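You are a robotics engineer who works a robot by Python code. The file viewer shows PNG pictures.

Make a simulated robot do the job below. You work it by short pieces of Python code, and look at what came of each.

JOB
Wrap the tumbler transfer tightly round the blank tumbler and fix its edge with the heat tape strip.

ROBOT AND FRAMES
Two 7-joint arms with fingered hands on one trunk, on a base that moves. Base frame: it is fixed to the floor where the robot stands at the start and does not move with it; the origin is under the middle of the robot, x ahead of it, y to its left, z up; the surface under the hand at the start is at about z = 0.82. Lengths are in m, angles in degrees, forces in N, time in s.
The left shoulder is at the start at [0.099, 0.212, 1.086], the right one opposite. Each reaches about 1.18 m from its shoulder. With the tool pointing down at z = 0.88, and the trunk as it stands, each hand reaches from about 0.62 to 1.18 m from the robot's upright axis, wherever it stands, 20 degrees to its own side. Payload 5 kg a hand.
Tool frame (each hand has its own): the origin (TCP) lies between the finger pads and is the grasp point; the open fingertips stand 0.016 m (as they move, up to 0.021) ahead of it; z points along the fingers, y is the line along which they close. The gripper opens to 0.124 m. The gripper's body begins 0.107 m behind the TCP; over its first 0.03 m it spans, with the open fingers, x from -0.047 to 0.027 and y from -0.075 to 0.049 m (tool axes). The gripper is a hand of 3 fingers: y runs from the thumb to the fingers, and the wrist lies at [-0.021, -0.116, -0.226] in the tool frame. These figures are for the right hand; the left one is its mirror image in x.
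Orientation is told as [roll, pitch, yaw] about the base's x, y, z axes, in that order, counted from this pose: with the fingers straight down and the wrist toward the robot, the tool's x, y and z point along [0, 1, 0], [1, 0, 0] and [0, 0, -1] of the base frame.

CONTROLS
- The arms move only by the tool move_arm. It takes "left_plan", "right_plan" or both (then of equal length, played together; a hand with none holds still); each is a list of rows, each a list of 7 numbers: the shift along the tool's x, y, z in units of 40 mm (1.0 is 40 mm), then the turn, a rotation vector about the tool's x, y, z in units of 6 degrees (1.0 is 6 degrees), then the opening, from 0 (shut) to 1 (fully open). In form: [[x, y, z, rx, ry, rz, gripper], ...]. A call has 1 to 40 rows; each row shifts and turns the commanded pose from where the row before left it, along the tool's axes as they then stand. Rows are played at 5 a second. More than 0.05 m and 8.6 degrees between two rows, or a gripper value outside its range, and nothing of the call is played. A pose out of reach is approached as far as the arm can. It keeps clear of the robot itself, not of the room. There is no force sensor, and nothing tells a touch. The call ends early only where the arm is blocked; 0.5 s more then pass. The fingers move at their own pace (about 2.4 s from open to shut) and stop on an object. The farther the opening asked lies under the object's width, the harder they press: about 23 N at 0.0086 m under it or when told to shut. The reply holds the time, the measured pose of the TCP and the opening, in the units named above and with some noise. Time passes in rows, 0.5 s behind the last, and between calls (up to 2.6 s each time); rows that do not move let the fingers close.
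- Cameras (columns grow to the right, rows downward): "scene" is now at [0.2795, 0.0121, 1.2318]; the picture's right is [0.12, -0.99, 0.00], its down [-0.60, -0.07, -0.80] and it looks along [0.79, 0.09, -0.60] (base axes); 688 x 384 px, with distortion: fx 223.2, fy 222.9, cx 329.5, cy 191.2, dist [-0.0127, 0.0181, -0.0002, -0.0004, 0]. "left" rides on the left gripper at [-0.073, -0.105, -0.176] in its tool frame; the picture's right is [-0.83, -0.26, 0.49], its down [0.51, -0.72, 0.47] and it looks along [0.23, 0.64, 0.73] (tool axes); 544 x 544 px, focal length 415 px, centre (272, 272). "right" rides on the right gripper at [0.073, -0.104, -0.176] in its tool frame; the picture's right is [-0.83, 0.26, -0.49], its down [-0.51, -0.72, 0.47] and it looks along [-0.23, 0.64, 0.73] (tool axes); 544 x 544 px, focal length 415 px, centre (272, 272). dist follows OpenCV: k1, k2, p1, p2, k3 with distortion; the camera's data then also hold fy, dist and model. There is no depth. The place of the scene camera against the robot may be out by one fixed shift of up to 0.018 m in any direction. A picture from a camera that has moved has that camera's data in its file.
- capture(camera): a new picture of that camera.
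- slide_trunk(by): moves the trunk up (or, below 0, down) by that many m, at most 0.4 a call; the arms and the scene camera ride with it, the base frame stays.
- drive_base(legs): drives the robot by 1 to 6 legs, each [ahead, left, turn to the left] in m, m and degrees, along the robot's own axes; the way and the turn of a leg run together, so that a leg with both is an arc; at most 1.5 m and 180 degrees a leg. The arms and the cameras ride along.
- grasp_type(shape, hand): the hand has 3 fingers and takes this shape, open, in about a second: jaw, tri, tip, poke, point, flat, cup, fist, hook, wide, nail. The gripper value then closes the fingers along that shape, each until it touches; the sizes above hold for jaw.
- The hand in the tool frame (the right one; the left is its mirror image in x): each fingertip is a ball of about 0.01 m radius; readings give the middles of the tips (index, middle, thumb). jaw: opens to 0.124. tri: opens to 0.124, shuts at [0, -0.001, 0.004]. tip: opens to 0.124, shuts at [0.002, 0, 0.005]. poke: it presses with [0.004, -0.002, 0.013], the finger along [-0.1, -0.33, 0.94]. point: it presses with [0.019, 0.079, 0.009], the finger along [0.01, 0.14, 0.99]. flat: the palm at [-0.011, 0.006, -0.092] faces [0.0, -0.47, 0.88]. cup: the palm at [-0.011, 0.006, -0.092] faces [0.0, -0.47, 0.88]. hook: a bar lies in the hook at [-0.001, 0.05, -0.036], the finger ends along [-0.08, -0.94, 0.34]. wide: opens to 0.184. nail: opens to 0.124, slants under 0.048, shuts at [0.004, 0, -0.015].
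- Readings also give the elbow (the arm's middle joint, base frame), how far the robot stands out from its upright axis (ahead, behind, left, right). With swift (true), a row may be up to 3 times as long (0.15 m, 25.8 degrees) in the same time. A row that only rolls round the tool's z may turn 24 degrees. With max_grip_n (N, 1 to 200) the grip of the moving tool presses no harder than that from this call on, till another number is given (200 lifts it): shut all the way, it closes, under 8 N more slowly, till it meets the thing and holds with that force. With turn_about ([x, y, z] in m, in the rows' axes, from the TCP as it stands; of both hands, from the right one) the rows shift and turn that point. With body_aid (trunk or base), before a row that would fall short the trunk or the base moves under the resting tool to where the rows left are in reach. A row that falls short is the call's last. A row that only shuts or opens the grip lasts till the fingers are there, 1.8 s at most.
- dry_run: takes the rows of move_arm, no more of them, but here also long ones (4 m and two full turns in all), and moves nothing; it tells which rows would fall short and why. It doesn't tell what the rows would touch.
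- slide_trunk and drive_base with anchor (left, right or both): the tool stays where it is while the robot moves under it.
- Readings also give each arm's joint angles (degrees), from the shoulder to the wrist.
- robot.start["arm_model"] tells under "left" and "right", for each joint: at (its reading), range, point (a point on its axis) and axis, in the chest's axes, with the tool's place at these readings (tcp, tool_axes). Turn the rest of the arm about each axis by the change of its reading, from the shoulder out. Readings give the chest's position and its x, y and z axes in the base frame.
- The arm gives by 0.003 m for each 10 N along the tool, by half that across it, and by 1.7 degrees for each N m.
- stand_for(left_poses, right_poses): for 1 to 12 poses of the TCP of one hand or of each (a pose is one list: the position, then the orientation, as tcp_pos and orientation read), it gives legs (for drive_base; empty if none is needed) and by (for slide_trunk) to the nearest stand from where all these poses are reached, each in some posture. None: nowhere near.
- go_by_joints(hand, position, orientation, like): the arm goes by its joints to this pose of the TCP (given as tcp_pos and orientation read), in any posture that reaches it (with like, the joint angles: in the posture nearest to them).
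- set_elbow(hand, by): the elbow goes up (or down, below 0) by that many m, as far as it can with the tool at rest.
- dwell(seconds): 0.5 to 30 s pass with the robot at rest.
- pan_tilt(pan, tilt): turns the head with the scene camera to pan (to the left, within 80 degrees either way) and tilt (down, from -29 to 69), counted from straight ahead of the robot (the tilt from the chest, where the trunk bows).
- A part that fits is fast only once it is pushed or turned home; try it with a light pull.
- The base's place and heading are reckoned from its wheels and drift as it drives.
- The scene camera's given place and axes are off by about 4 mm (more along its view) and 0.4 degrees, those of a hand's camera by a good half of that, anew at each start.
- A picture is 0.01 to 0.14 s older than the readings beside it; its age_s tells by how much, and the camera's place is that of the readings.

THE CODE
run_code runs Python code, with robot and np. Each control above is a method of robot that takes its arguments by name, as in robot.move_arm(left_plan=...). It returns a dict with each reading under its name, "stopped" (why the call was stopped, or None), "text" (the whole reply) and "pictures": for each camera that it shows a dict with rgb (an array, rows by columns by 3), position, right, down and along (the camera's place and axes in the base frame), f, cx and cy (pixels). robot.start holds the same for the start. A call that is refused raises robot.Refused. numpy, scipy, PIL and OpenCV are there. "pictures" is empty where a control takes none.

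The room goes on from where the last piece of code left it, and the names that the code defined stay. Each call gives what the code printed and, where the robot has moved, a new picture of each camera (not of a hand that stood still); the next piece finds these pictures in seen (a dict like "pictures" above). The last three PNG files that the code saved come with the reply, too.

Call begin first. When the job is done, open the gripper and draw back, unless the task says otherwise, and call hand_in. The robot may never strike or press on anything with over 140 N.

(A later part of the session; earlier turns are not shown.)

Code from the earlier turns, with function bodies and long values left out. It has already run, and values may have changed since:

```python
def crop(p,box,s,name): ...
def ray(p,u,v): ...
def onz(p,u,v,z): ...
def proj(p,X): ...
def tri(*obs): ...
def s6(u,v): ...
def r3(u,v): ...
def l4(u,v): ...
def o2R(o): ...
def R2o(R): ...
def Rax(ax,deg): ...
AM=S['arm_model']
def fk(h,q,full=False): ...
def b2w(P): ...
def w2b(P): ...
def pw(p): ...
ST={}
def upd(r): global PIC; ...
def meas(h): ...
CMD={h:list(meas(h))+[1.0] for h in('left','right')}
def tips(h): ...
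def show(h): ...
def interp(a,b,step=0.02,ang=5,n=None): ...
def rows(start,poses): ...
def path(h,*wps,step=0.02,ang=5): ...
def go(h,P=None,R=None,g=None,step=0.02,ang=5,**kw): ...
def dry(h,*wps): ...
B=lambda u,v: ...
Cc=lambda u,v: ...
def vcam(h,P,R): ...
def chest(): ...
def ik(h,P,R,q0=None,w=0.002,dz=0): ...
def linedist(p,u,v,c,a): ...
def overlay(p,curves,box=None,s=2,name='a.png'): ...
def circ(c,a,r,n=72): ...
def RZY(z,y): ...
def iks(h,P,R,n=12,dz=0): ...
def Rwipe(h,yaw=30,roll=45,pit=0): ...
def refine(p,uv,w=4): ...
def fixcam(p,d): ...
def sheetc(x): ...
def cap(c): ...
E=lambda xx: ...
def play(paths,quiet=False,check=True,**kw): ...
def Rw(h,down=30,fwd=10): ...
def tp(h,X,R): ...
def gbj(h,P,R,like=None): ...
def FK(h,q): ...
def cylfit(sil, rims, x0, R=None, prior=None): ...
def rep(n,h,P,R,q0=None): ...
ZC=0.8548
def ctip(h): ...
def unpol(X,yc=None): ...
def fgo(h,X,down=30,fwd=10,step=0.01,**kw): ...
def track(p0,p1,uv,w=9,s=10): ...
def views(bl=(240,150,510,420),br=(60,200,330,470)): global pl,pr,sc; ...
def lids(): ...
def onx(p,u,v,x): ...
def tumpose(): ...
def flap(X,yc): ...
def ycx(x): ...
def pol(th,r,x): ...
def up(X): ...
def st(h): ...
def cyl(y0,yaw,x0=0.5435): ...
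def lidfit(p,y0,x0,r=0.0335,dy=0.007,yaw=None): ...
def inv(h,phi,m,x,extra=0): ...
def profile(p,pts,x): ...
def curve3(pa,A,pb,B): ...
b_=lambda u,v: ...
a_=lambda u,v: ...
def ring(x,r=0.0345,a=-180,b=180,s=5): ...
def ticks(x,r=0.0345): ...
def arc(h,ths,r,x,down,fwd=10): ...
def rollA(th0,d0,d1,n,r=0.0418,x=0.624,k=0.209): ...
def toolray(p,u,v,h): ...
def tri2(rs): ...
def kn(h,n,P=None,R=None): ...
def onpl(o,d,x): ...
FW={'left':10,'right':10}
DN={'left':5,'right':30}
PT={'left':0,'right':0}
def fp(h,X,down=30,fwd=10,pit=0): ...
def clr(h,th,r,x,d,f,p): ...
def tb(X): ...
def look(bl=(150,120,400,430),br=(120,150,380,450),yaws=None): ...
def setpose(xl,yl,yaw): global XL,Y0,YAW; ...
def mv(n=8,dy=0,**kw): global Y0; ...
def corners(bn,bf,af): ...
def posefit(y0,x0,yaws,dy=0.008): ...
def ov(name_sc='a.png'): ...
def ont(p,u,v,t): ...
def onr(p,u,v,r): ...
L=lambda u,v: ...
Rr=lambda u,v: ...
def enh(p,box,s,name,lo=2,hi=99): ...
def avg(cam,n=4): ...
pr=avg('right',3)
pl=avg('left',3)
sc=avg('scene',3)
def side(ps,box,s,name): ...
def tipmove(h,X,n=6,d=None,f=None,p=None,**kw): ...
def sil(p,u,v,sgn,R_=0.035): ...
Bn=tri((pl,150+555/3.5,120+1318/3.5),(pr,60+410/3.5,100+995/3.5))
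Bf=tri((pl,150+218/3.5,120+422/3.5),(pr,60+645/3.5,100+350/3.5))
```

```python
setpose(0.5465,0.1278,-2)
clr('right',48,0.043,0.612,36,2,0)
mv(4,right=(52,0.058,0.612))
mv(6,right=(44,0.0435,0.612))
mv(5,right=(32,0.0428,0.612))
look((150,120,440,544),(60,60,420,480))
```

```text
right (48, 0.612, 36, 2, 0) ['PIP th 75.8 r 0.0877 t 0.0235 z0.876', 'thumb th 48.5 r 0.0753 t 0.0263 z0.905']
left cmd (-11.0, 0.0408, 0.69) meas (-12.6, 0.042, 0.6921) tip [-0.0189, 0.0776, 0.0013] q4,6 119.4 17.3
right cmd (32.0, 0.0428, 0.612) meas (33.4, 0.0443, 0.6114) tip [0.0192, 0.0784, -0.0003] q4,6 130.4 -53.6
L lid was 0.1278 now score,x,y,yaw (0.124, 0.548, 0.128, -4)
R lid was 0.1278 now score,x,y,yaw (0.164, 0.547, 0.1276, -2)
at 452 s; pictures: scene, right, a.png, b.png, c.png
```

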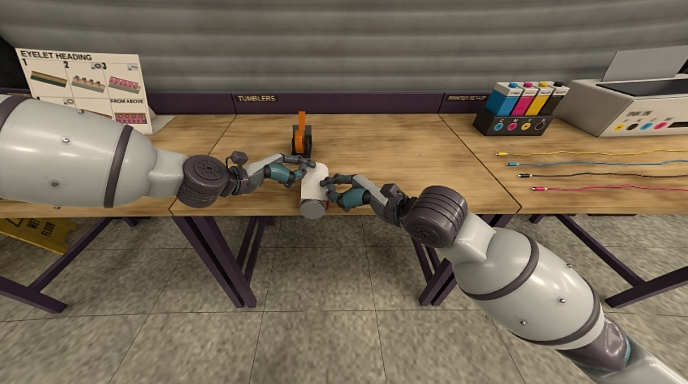

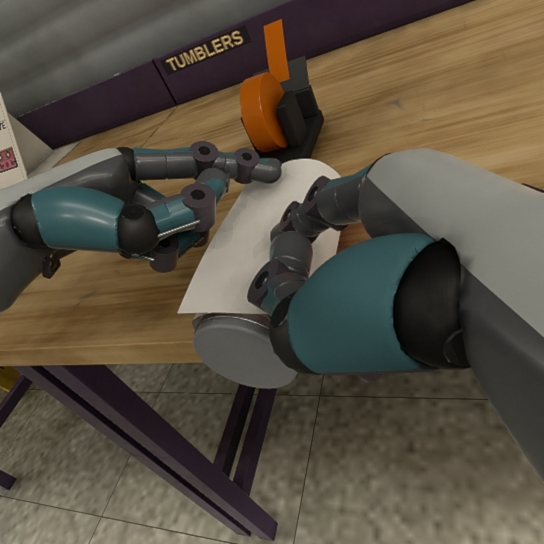

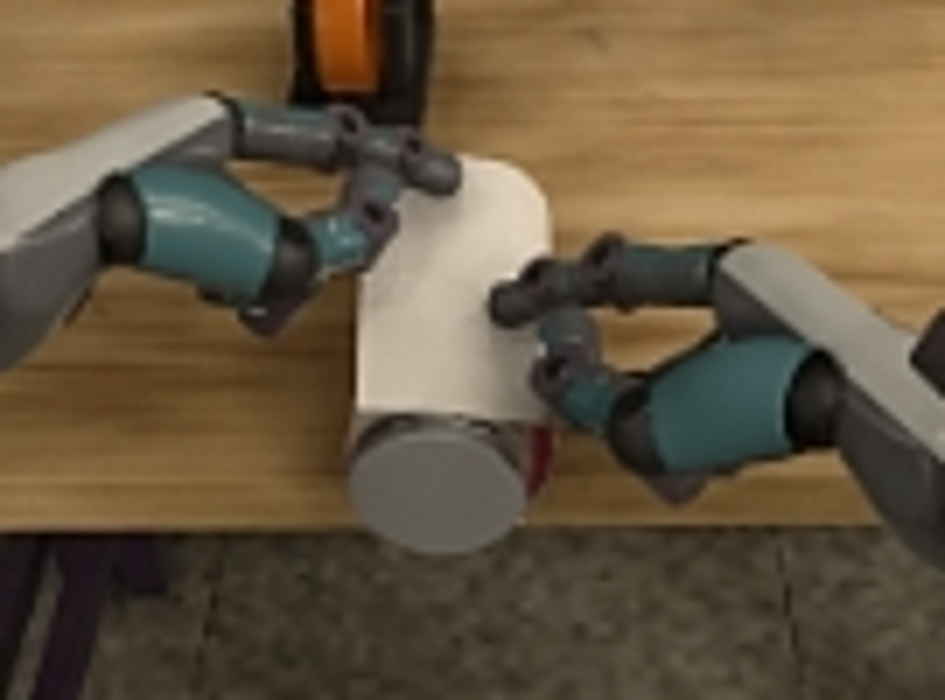

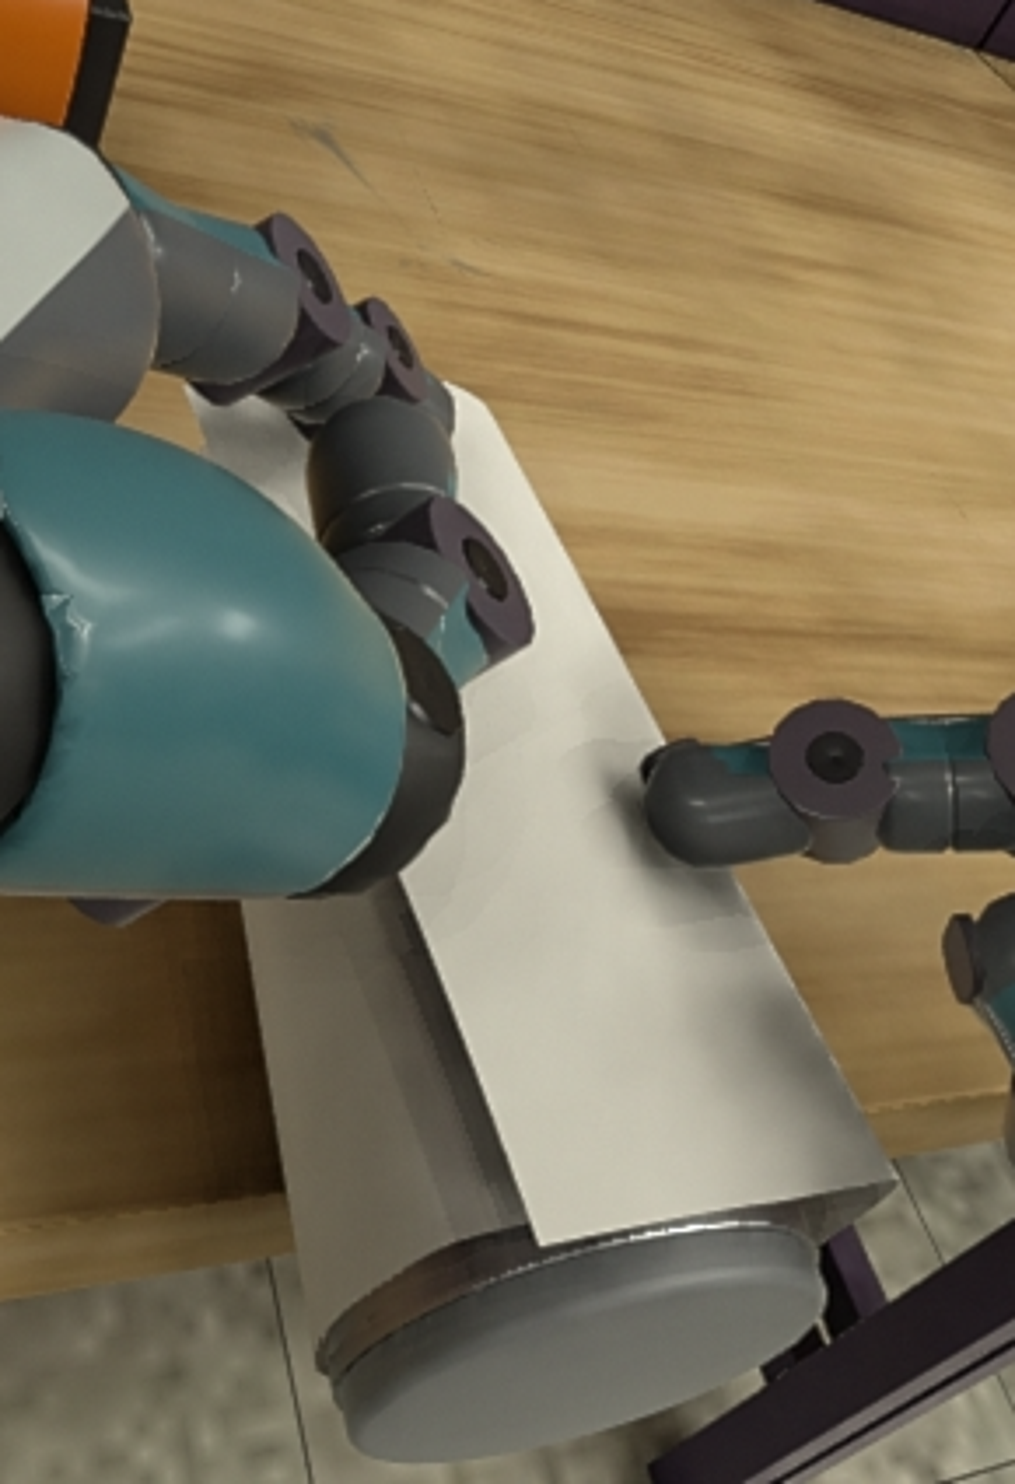

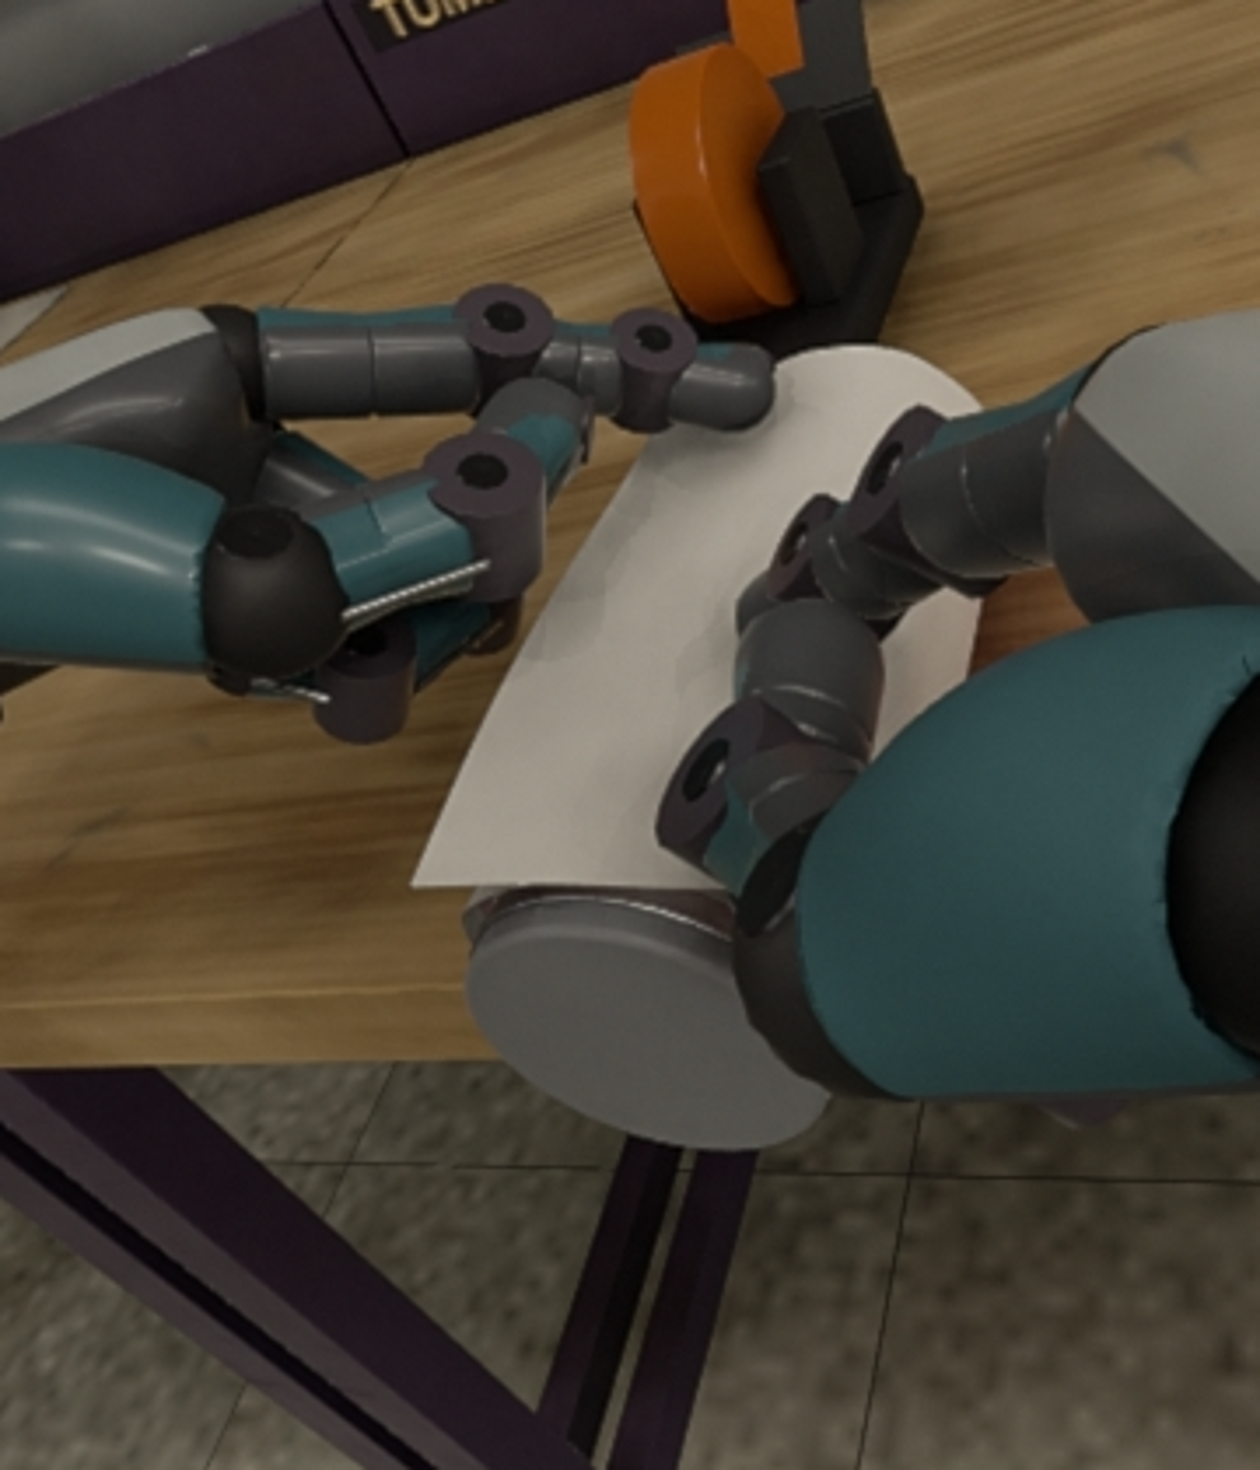

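```python
mv(3,right=(36,0.054,0.610))
mv(3,right=(52,0.054,0.608))
mv(6,right=(47,0.0408,0.608))
mv(5,right=(35,0.0405,0.608))
look((150,120,440,544),(60,60,420,480))
```

```text
left cmd (-11.0, 0.0408, 0.69) meas (-14.1, 0.0416, 0.6913) tip [-0.0186, 0.0768, 0.0002] q4,6 119.3 17.2
right cmd (35.0, 0.0405, 0.608) meas (33.8, 0.0423, 0.6071) tip [0.0192, 0.0784, -0.0003] q4,6 130.8 -53.6
L lid was 0.1278 now score,x,y,yaw (0.131, 0.548, 0.1308, -4)
R lid was 0.1278 now score,x,y,yaw (0.16, 0.545, 0.1272, 0)
at 458 s; pictures: scene, right, left, a.png, b.png, c.png
```

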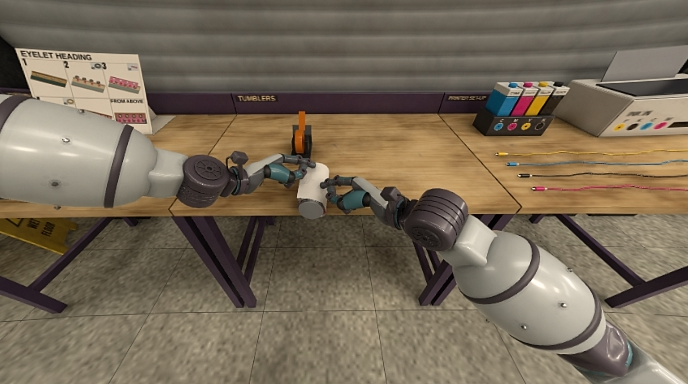

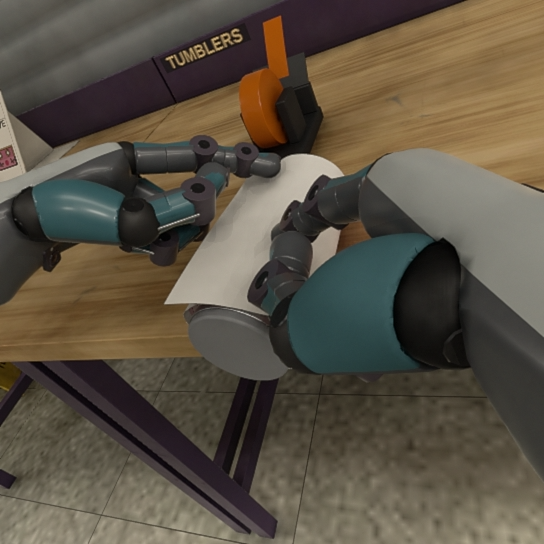

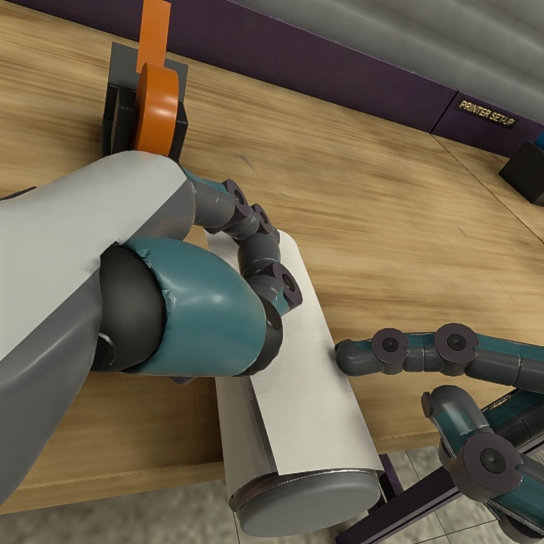

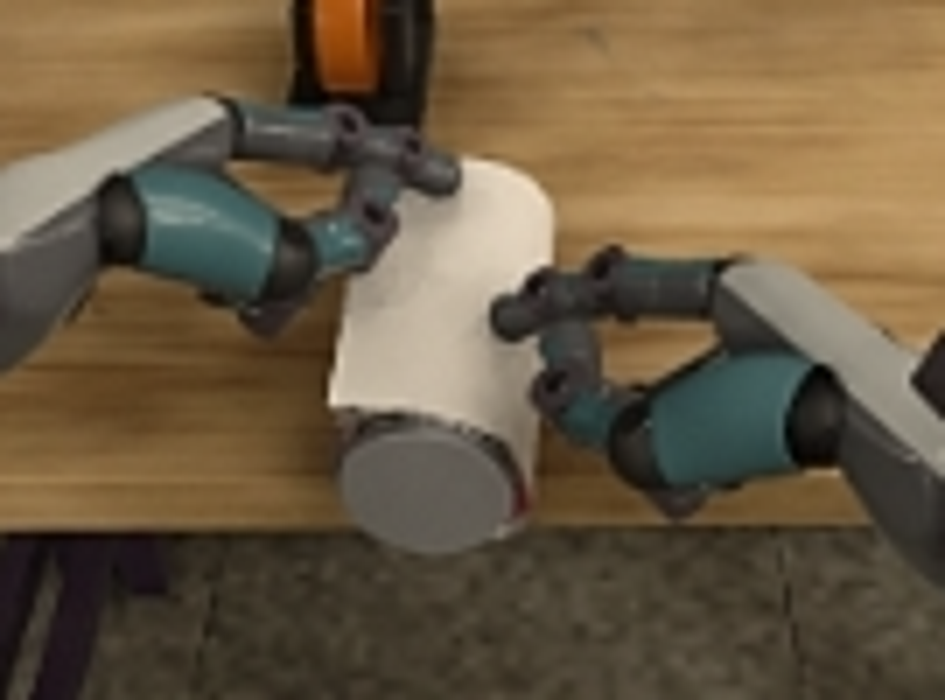

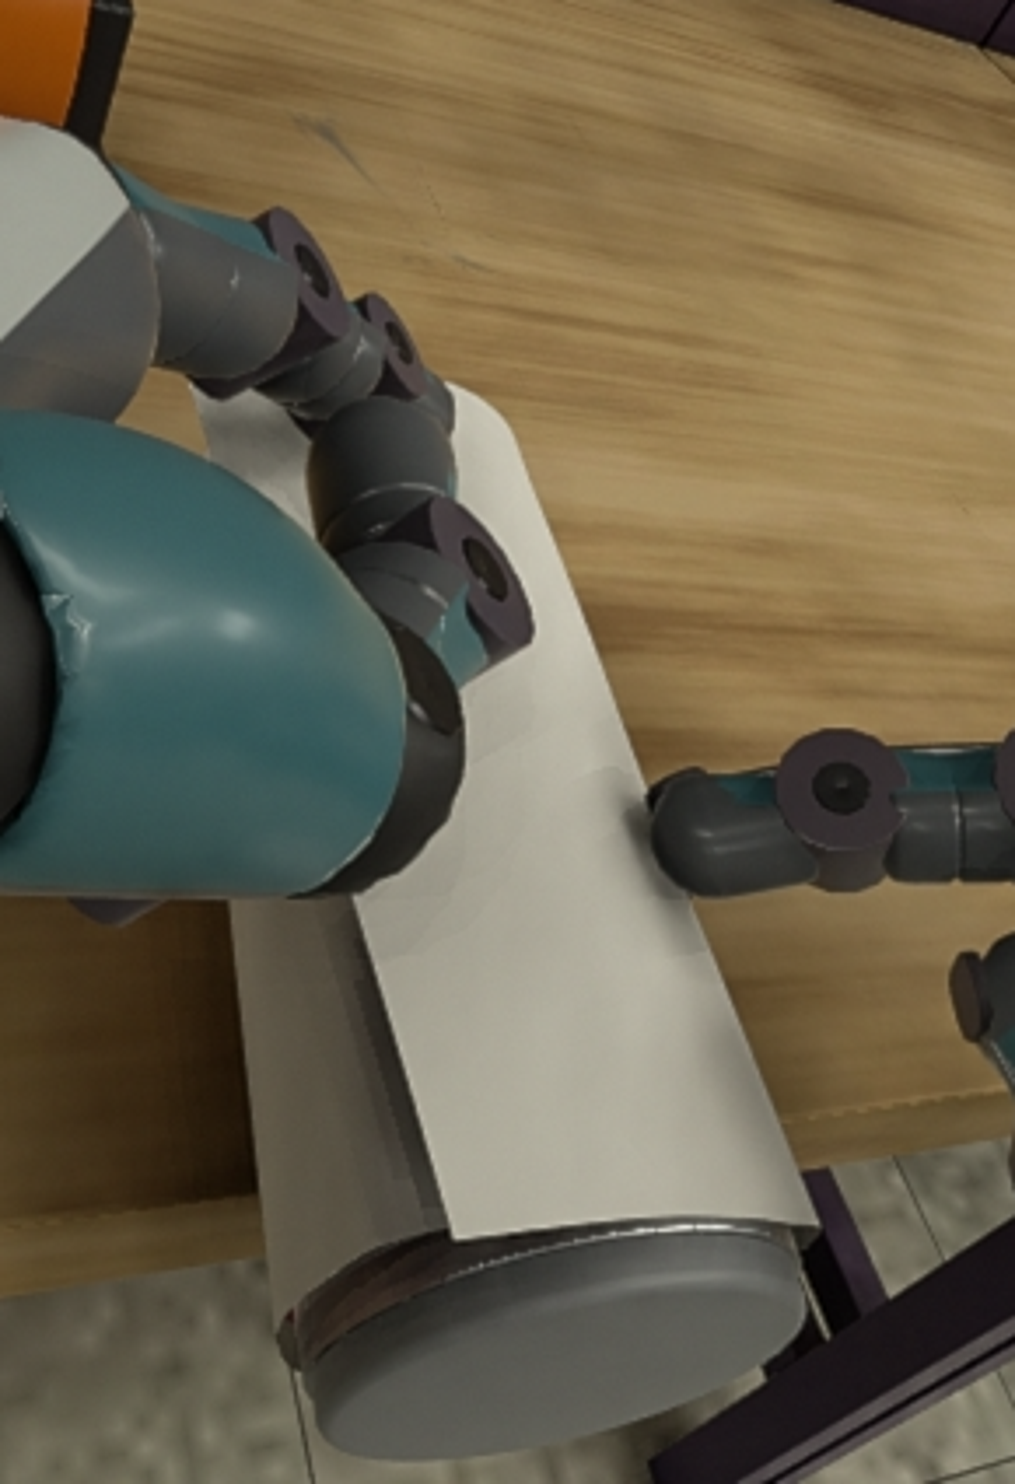

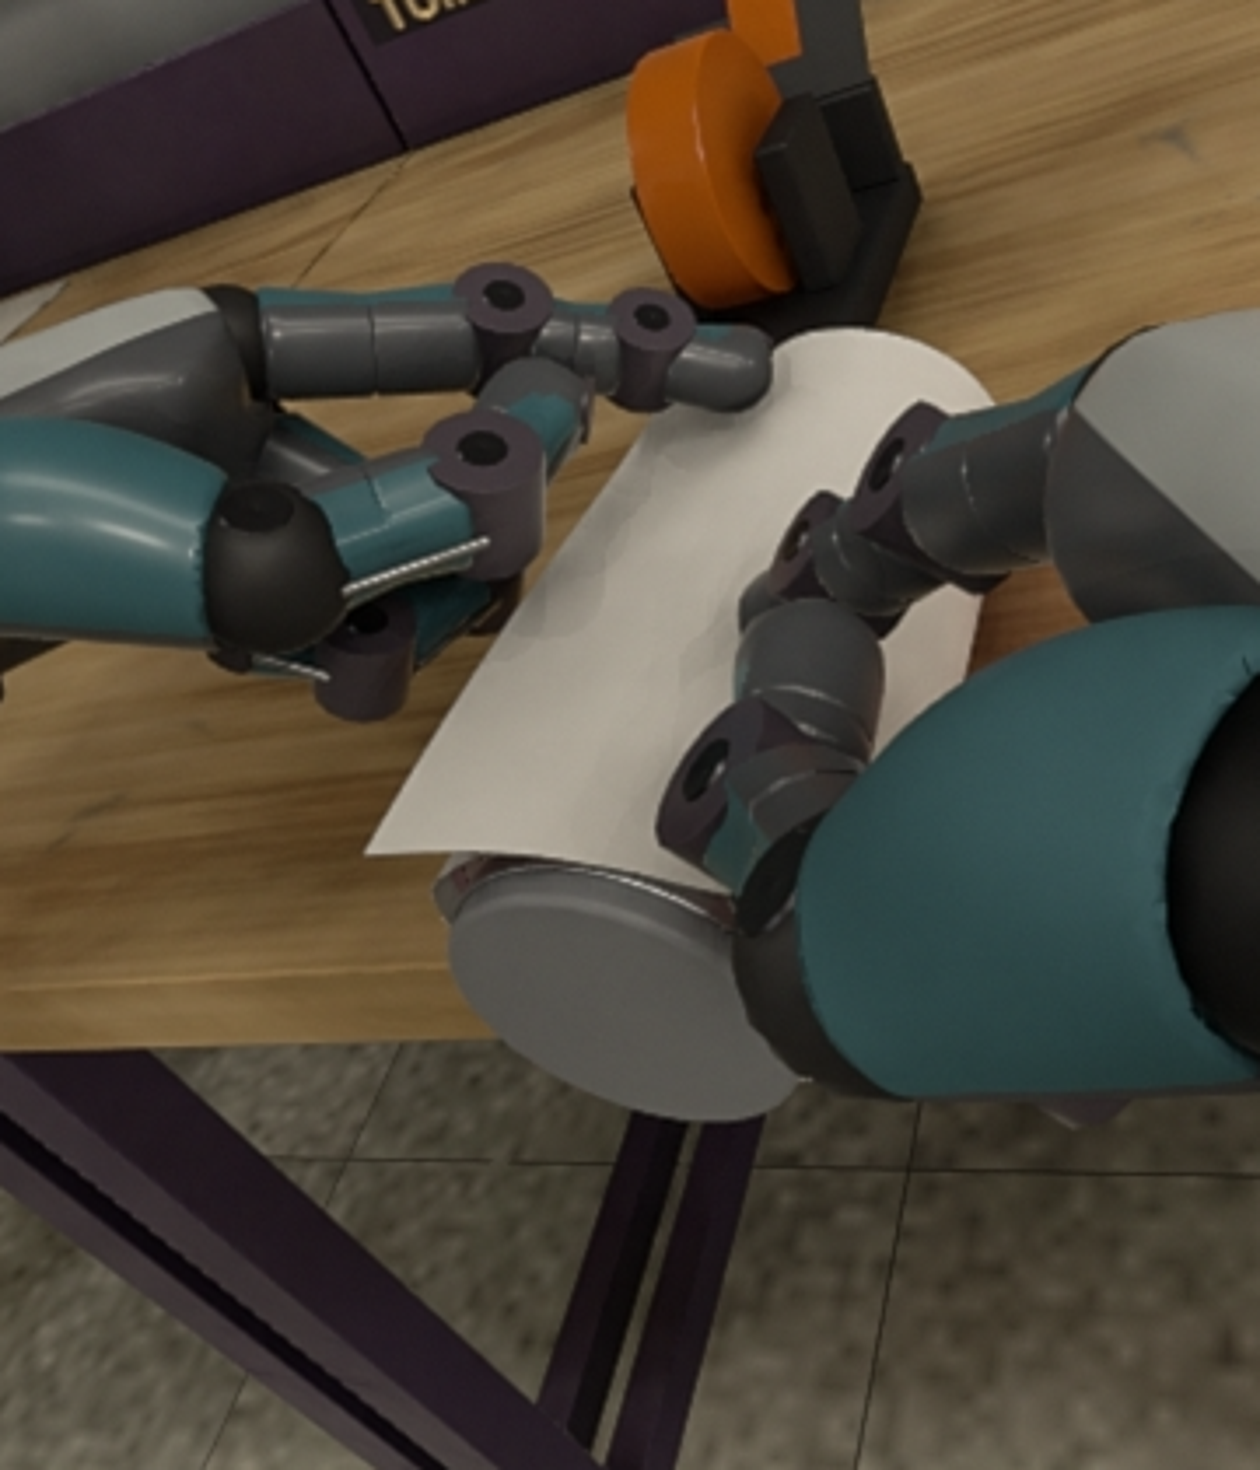

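```python
setpose(0.5465,0.130,-3.5)
st('left');st('right')
mv(6,right=(22,0.0402,0.608),left=(-11,0.0408,0.690))
look((150,120,440,544),(60,60,420,480))
```

```text
left cmd (-13.1, 0.0411, 0.69) meas (-16.3, 0.042, 0.6913) tip [-0.0186, 0.0768, 0.0002] q4,6 119.3 17.2
right cmd (35.7, 0.0408, 0.608) meas (34.5, 0.0427, 0.6071) tip [0.0192, 0.0784, -0.0003] q4,6 130.8 -53.6
left cmd (-11.0, 0.0408, 0.69) meas (-14.6, 0.0441, 0.6918) tip [-0.0195, 0.0784, 0.0001] q4,6 119.4 17.4
right cmd (22.0, 0.0402, 0.608) meas (23.8, 0.0409, 0.6078) tip [0.0186, 0.0774, 0.0] q4,6 130.9 -54.8
L lid was 0.13 now score,x,y,yaw (0.086, 0.544, 0.1346, -3.5)
R lid was 0.13 now score,x,y,yaw (0.157, 0.5455, 0.1338, -3.5)
at 459 s; pictures: scene, right, left, a.png, b.png, c.png
```

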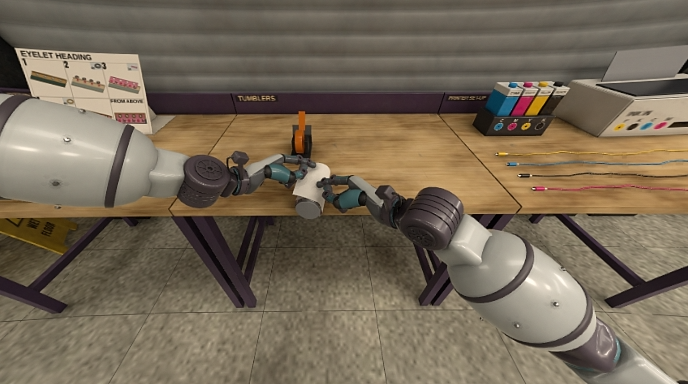

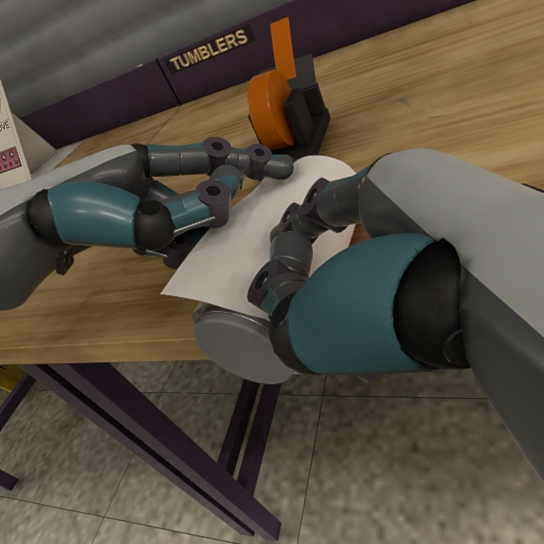

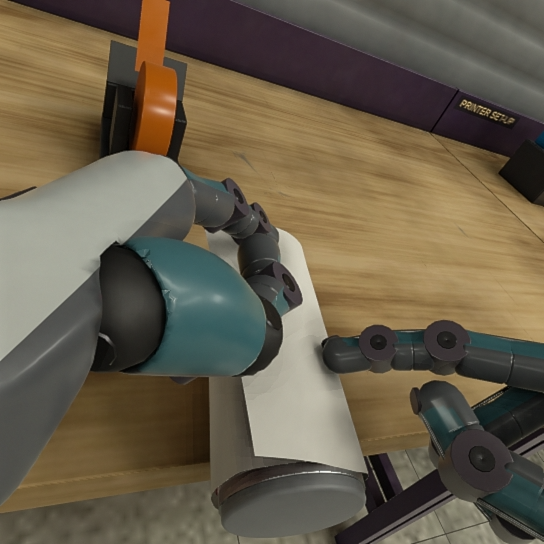

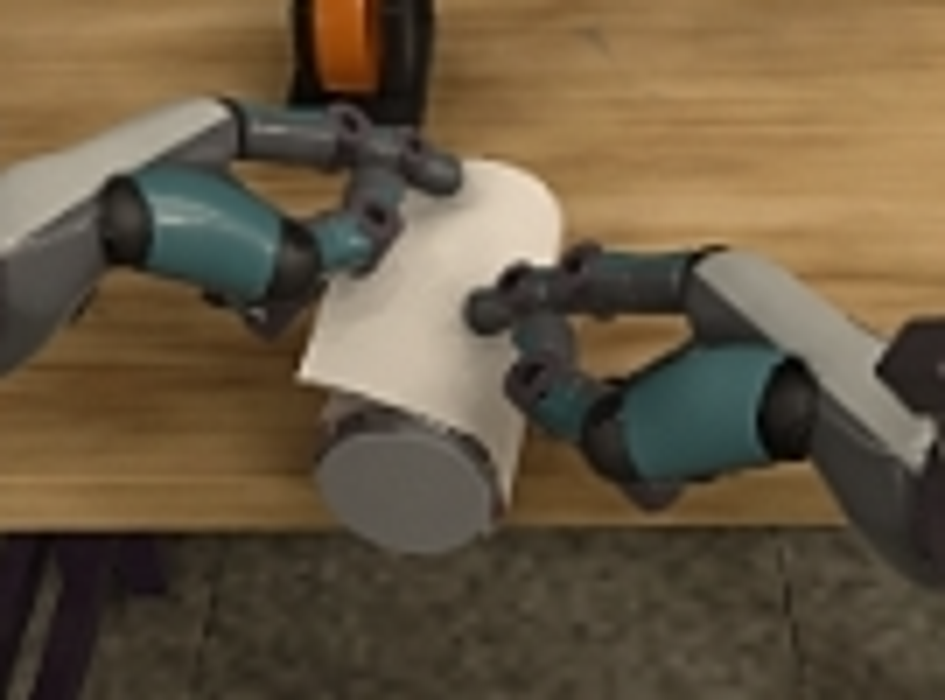

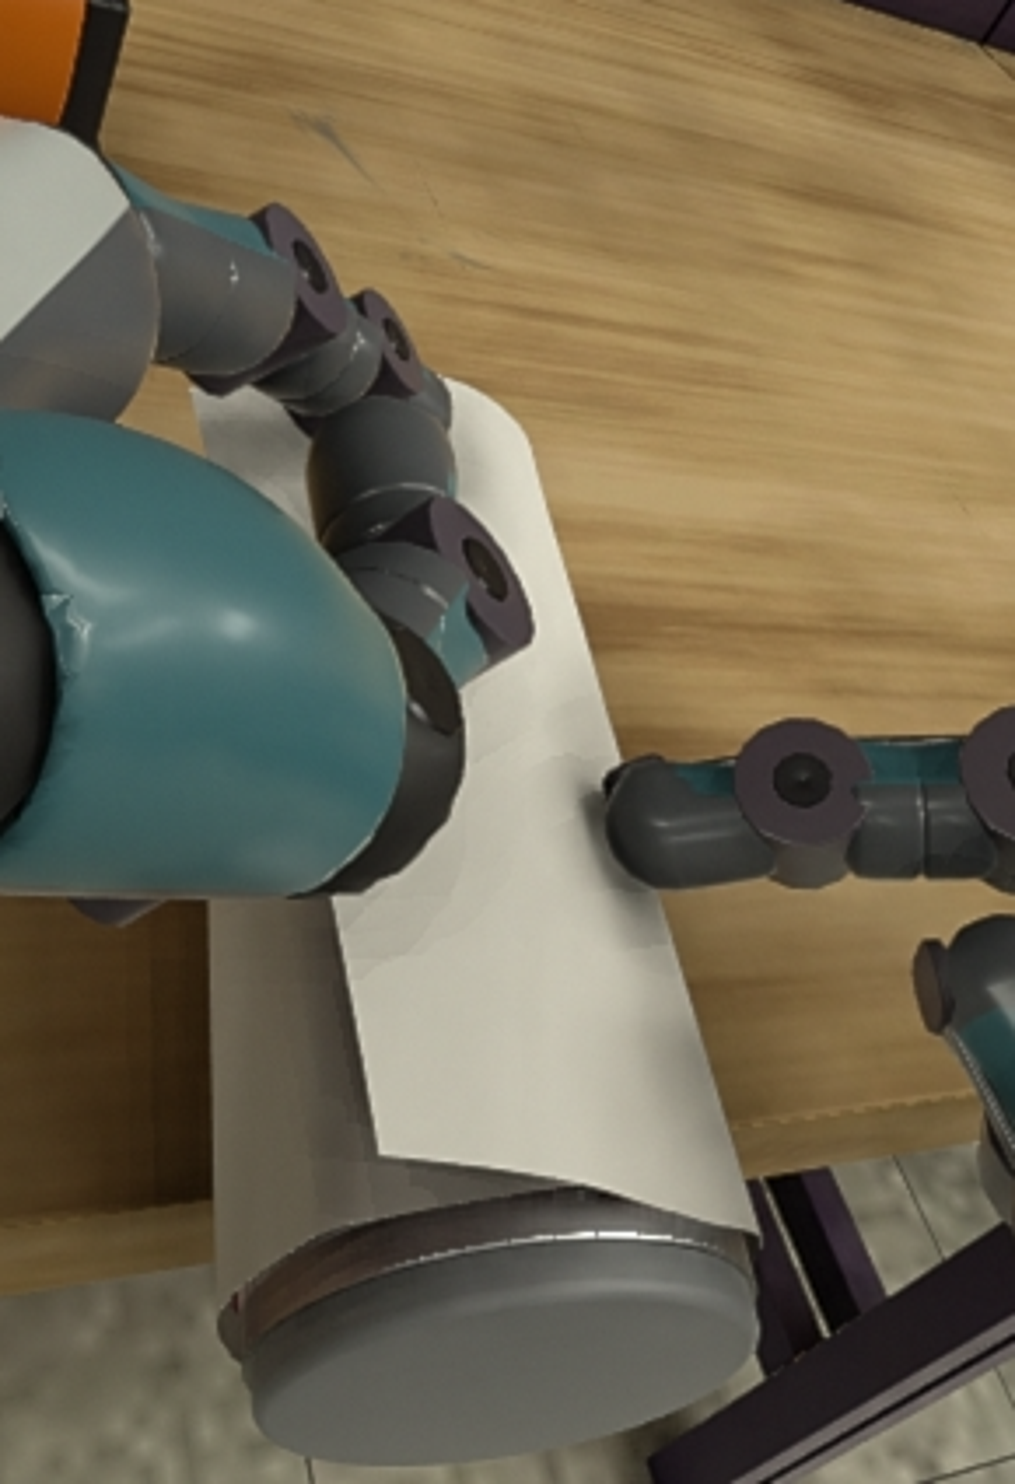

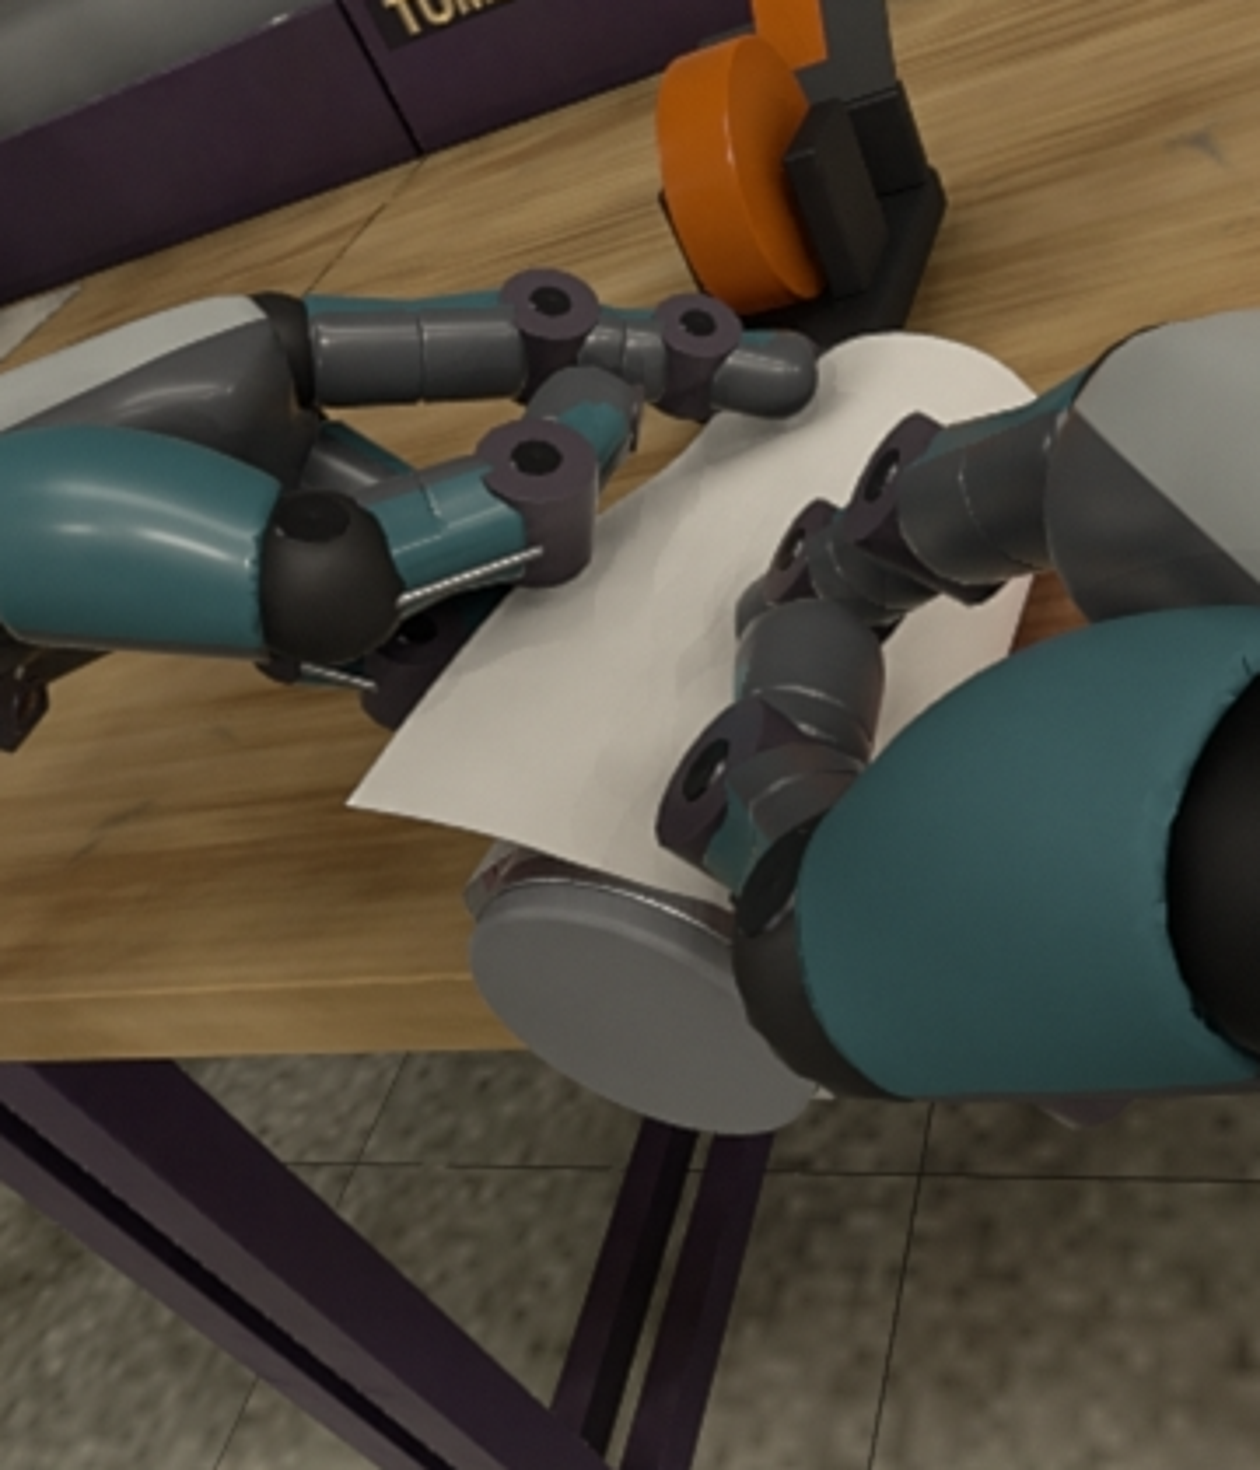

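```python
for u,v in [(208,910),(211,1100),(214,1280)]: print('L',sil(pl,150+u/3.5,120+v/3.5,1))
for u,v in [(535,460),(615,740),(670,930),(755,1225)]: print('L right',sil(pl,150+u/3.5,120+v/3.5,-1))
for u,v in [(563,225),(520,450),(513,490)]: print('S right',sil(sc,250+u/7,140+v/7,-1))
for u,v in [(1033,585),(1015,645)]: print('R right',sil(pr,60+u/3.5,60+v/3.5,-1))
o=posefit(0.135,0.546,np.arange(-10,-2,1.))
print(tips('left')[0],tips('right')[0])
```

```text
L (np.float64(0.627), np.float64(0.1314))
L (np.float64(0.595), np.float64(0.1365))
L (np.float64(0.57), np.float64(0.1404))
L right (np.float64(0.707), np.float64(0.1158))
L right (np.float64(0.636), np.float64(0.1261))
L right (np.float64(0.599), np.float64(0.1312))
L right (np.float64(0.556), np.float64(0.1374))
S right (np.float64(0.711), np.float64(0.1148))
S right (np.float64(0.571), np.float64(0.1332))
S right (np.float64(0.55), np.float64(0.1357))
R right (np.float64(0.669), np.float64(0.115))
R right (np.float64(0.65), np.float64(0.1169))
L (0.128, 0.5475, 0.1394, np.float64(-8.0)) R (0.159, 0.5455, 0.1334, np.float64(-3.0))
[0.6918 0.1322 0.8975] [0.6078 0.1097 0.8922]
at 459 s; pictures: none, as the robot has not moved
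```

```python
setpose(0.5465,0.138,-7.7)
st('left');st('right')
clr('left',-15,0.042,0.64,48,0,0)
mv(3,left=(-15,0.0418,0.690,42,0,0),right=(27,0.0408,0.608))
mv(12,left=(-15,0.0418,0.640,48,0,0))
look((150,120,440,544),(60,60,420,480))
```

```text
left cmd (-14.6, 0.0414, 0.69) meas (-18.0, 0.0449, 0.6918) tip [-0.0195, 0.0784, 0.0001] q4,6 119.4 17.4
right cmd (26.4, 0.0416, 0.608) meas (28.1, 0.0424, 0.6078) tip [0.0186, 0.0774, 0.0] q4,6 130.9 -54.8
left (-15, 0.64, 48, 0, 0) ['PIP th -51.7 r 0.0732 t 0.0428 z0.900', 'thumb th -20.0 r 0.0714 t 0.0509 z0.922']
left hand would fall short: row 3, 7, 11 (row 3: joint 3, 5 at its end (1 is at the shoulder); short by 0.006 m and 2.0 degrees; another posture of the arm reaches the last pose; with body_aid the robot looks for a place from which the rows are in reach)
left fingertips at the last pose, as now bent (base frame): [[0.674, 0.251, 0.894], [0.614, 0.346, 0.924], [0.641, 0.281, 0.921]]
Traceback (most recent call last):
  File "code176", line 5, in <module>
    mv(12,left=(-15,0.0418,0.640,48,0,0))
    ~~^^^^^^^^^^^^^^^^^^^^^^^^^^^^^^^^^^^
  File "code114", line 16, in mv
    play(ps,quiet=True);Y0=y0+dy
    ~~~~^^^^^^^^^^^^^^^
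  File "code32", line 8, in play
    if 'every row is in reach' not in t or 'short' in t: print(t);raise Exception('dry run failed')
                                                                  ^^^^^^^^^^^^^^^^^^^^^^^^^^^^^^^^^
Exception: dry run failed
at 461 s; pictures: scene, left
```

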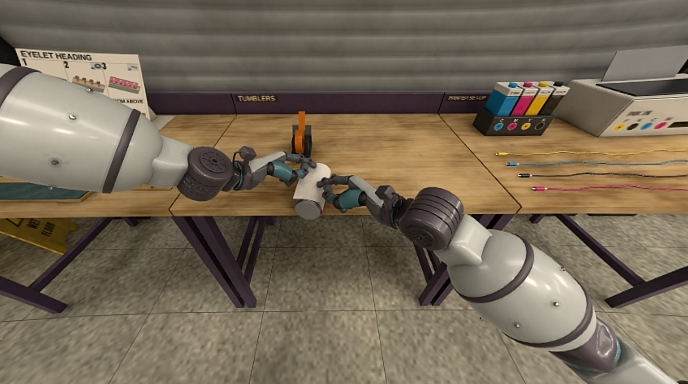

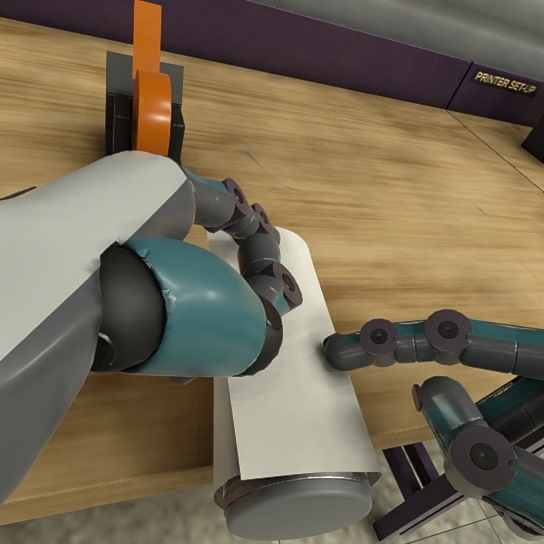

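```python
print(ST['left_joint angles'],AM['left']['range']);st('left');st('right')
for d,f,p in [(42,0,0),(38,0,0),(42,0,8),(42,6,0),(42,0,-8),(44,8,8)]:
    a=np.array(list(up(ctip('left')))+[DN['left'],FW['left'],PT['left']]);b=np.array([-15,0.0418,0.64,d,f,p])
    ps=[(lambda c:fp('left',pol(*c[:3]),*c[3:]))(a+(b-a)*s) for s in np.linspace(0,1,13)[1:]]
    print(d,f,p,robot.dry_run(left_plan=rows(CMD['left'],ps))['text'][:130])
```

```text
[152.8, 44.0, -146.1, 120.1, 164.6, 18.9, 1.4] [[-66.0, 170.0], [-23.0, 147.0], [-147.0, 147.0], [2.0, 144.0], [-164.0, 164.0], [-115.0, 115.0], [-172.0, 172.0]]
left cmd (-15.0, 0.0418, 0.69) meas (-15.9, 0.0434, 0.6912) tip [-0.019, 0.0775, 0.0001] q4,6 120.1 18.9
right cmd (27.0, 0.0408, 0.608) meas (28.0, 0.0419, 0.6088) tip [0.0188, 0.0784, 0.0004] q4,6 130.8 -54.7
42 0 0 left hand would fall short: row 8 (row 8: joint 3, 5 at its end (1 is at the shoulder); short by 0.006 m and 1.0 degrees; another 
38 0 0 every row is in reach
left fingertips at the last pose, as now bent (base frame): [[0.673, 0.251, 0.894], [0.616, 0.349, 0.911], [
42 0 8 left hand would fall short: row 3, 7, 11 (row 3: joint 3, 5 at its end (1 is at the shoulder); short by 0.006 m and 2.0 degrees; a
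42 6 0 left hand would fall short: row 12 (row 12: joint 3, 5 at its end (1 is at the shoulder); short by 0.005 m and 2.0 degrees; anothe
42 0 -8 every row is in reach
left fingertips at the last pose, as now bent (base frame): [[0.674, 0.251, 0.894], [0.613, 0.349, 0.904], [
44 8 8 left hand would fall short: row 3, 6, 9, 12 (row 3: joint 3, 5 at its end (1 is at the shoulder); short by 0.006 m and 2.0 degrees
at 461 s; pictures: scene, left
```

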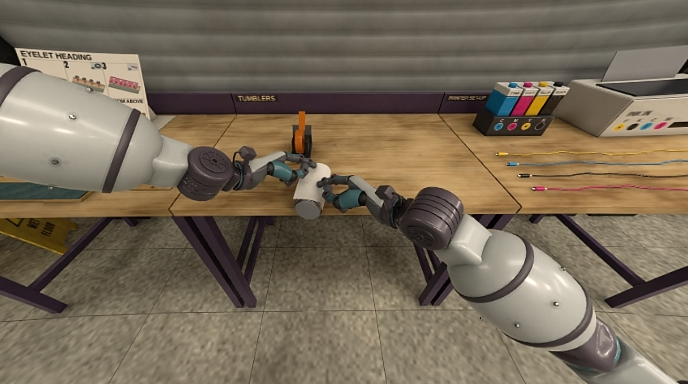

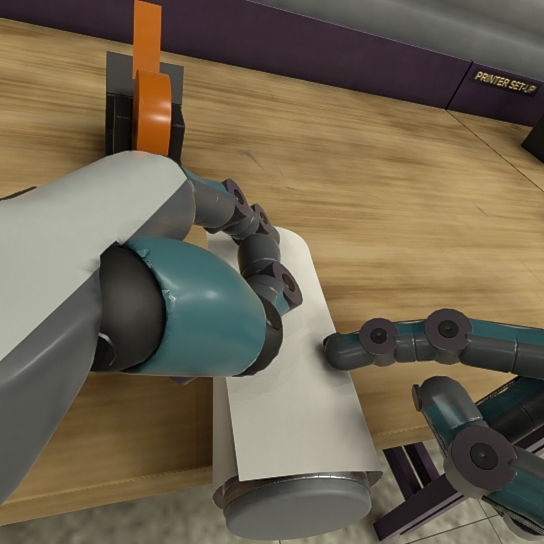

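```python
mv(8,left=(-15,0.0415,0.665,36,0,-4))
look((150,120,440,544),(60,60,420,480));print(ST['left_joint angles'])
```

```text
left cmd (-15.0, 0.0415, 0.665) meas (-18.7, 0.0413, 0.6664) tip [-0.019, 0.0775, 0.0001] q4,6 123.1 22.2
right cmd (27.0, 0.0408, 0.608) meas (27.5, 0.0426, 0.6064) tip [0.0194, 0.076, 0.0003] q4,6 130.9 -54.7
L lid was 0.138 now score,x,y,yaw (0.073, 0.5535, 0.1446, -9.7)
R lid was 0.138 now score,x,y,yaw (0.085, 0.5405, 0.1422, -7.7)
[145.3, 51.3, -140.1, 123.1, 155.8, 22.2, 1.9]
at 463 s; pictures: scene, left, a.png, b.png, c.png
```

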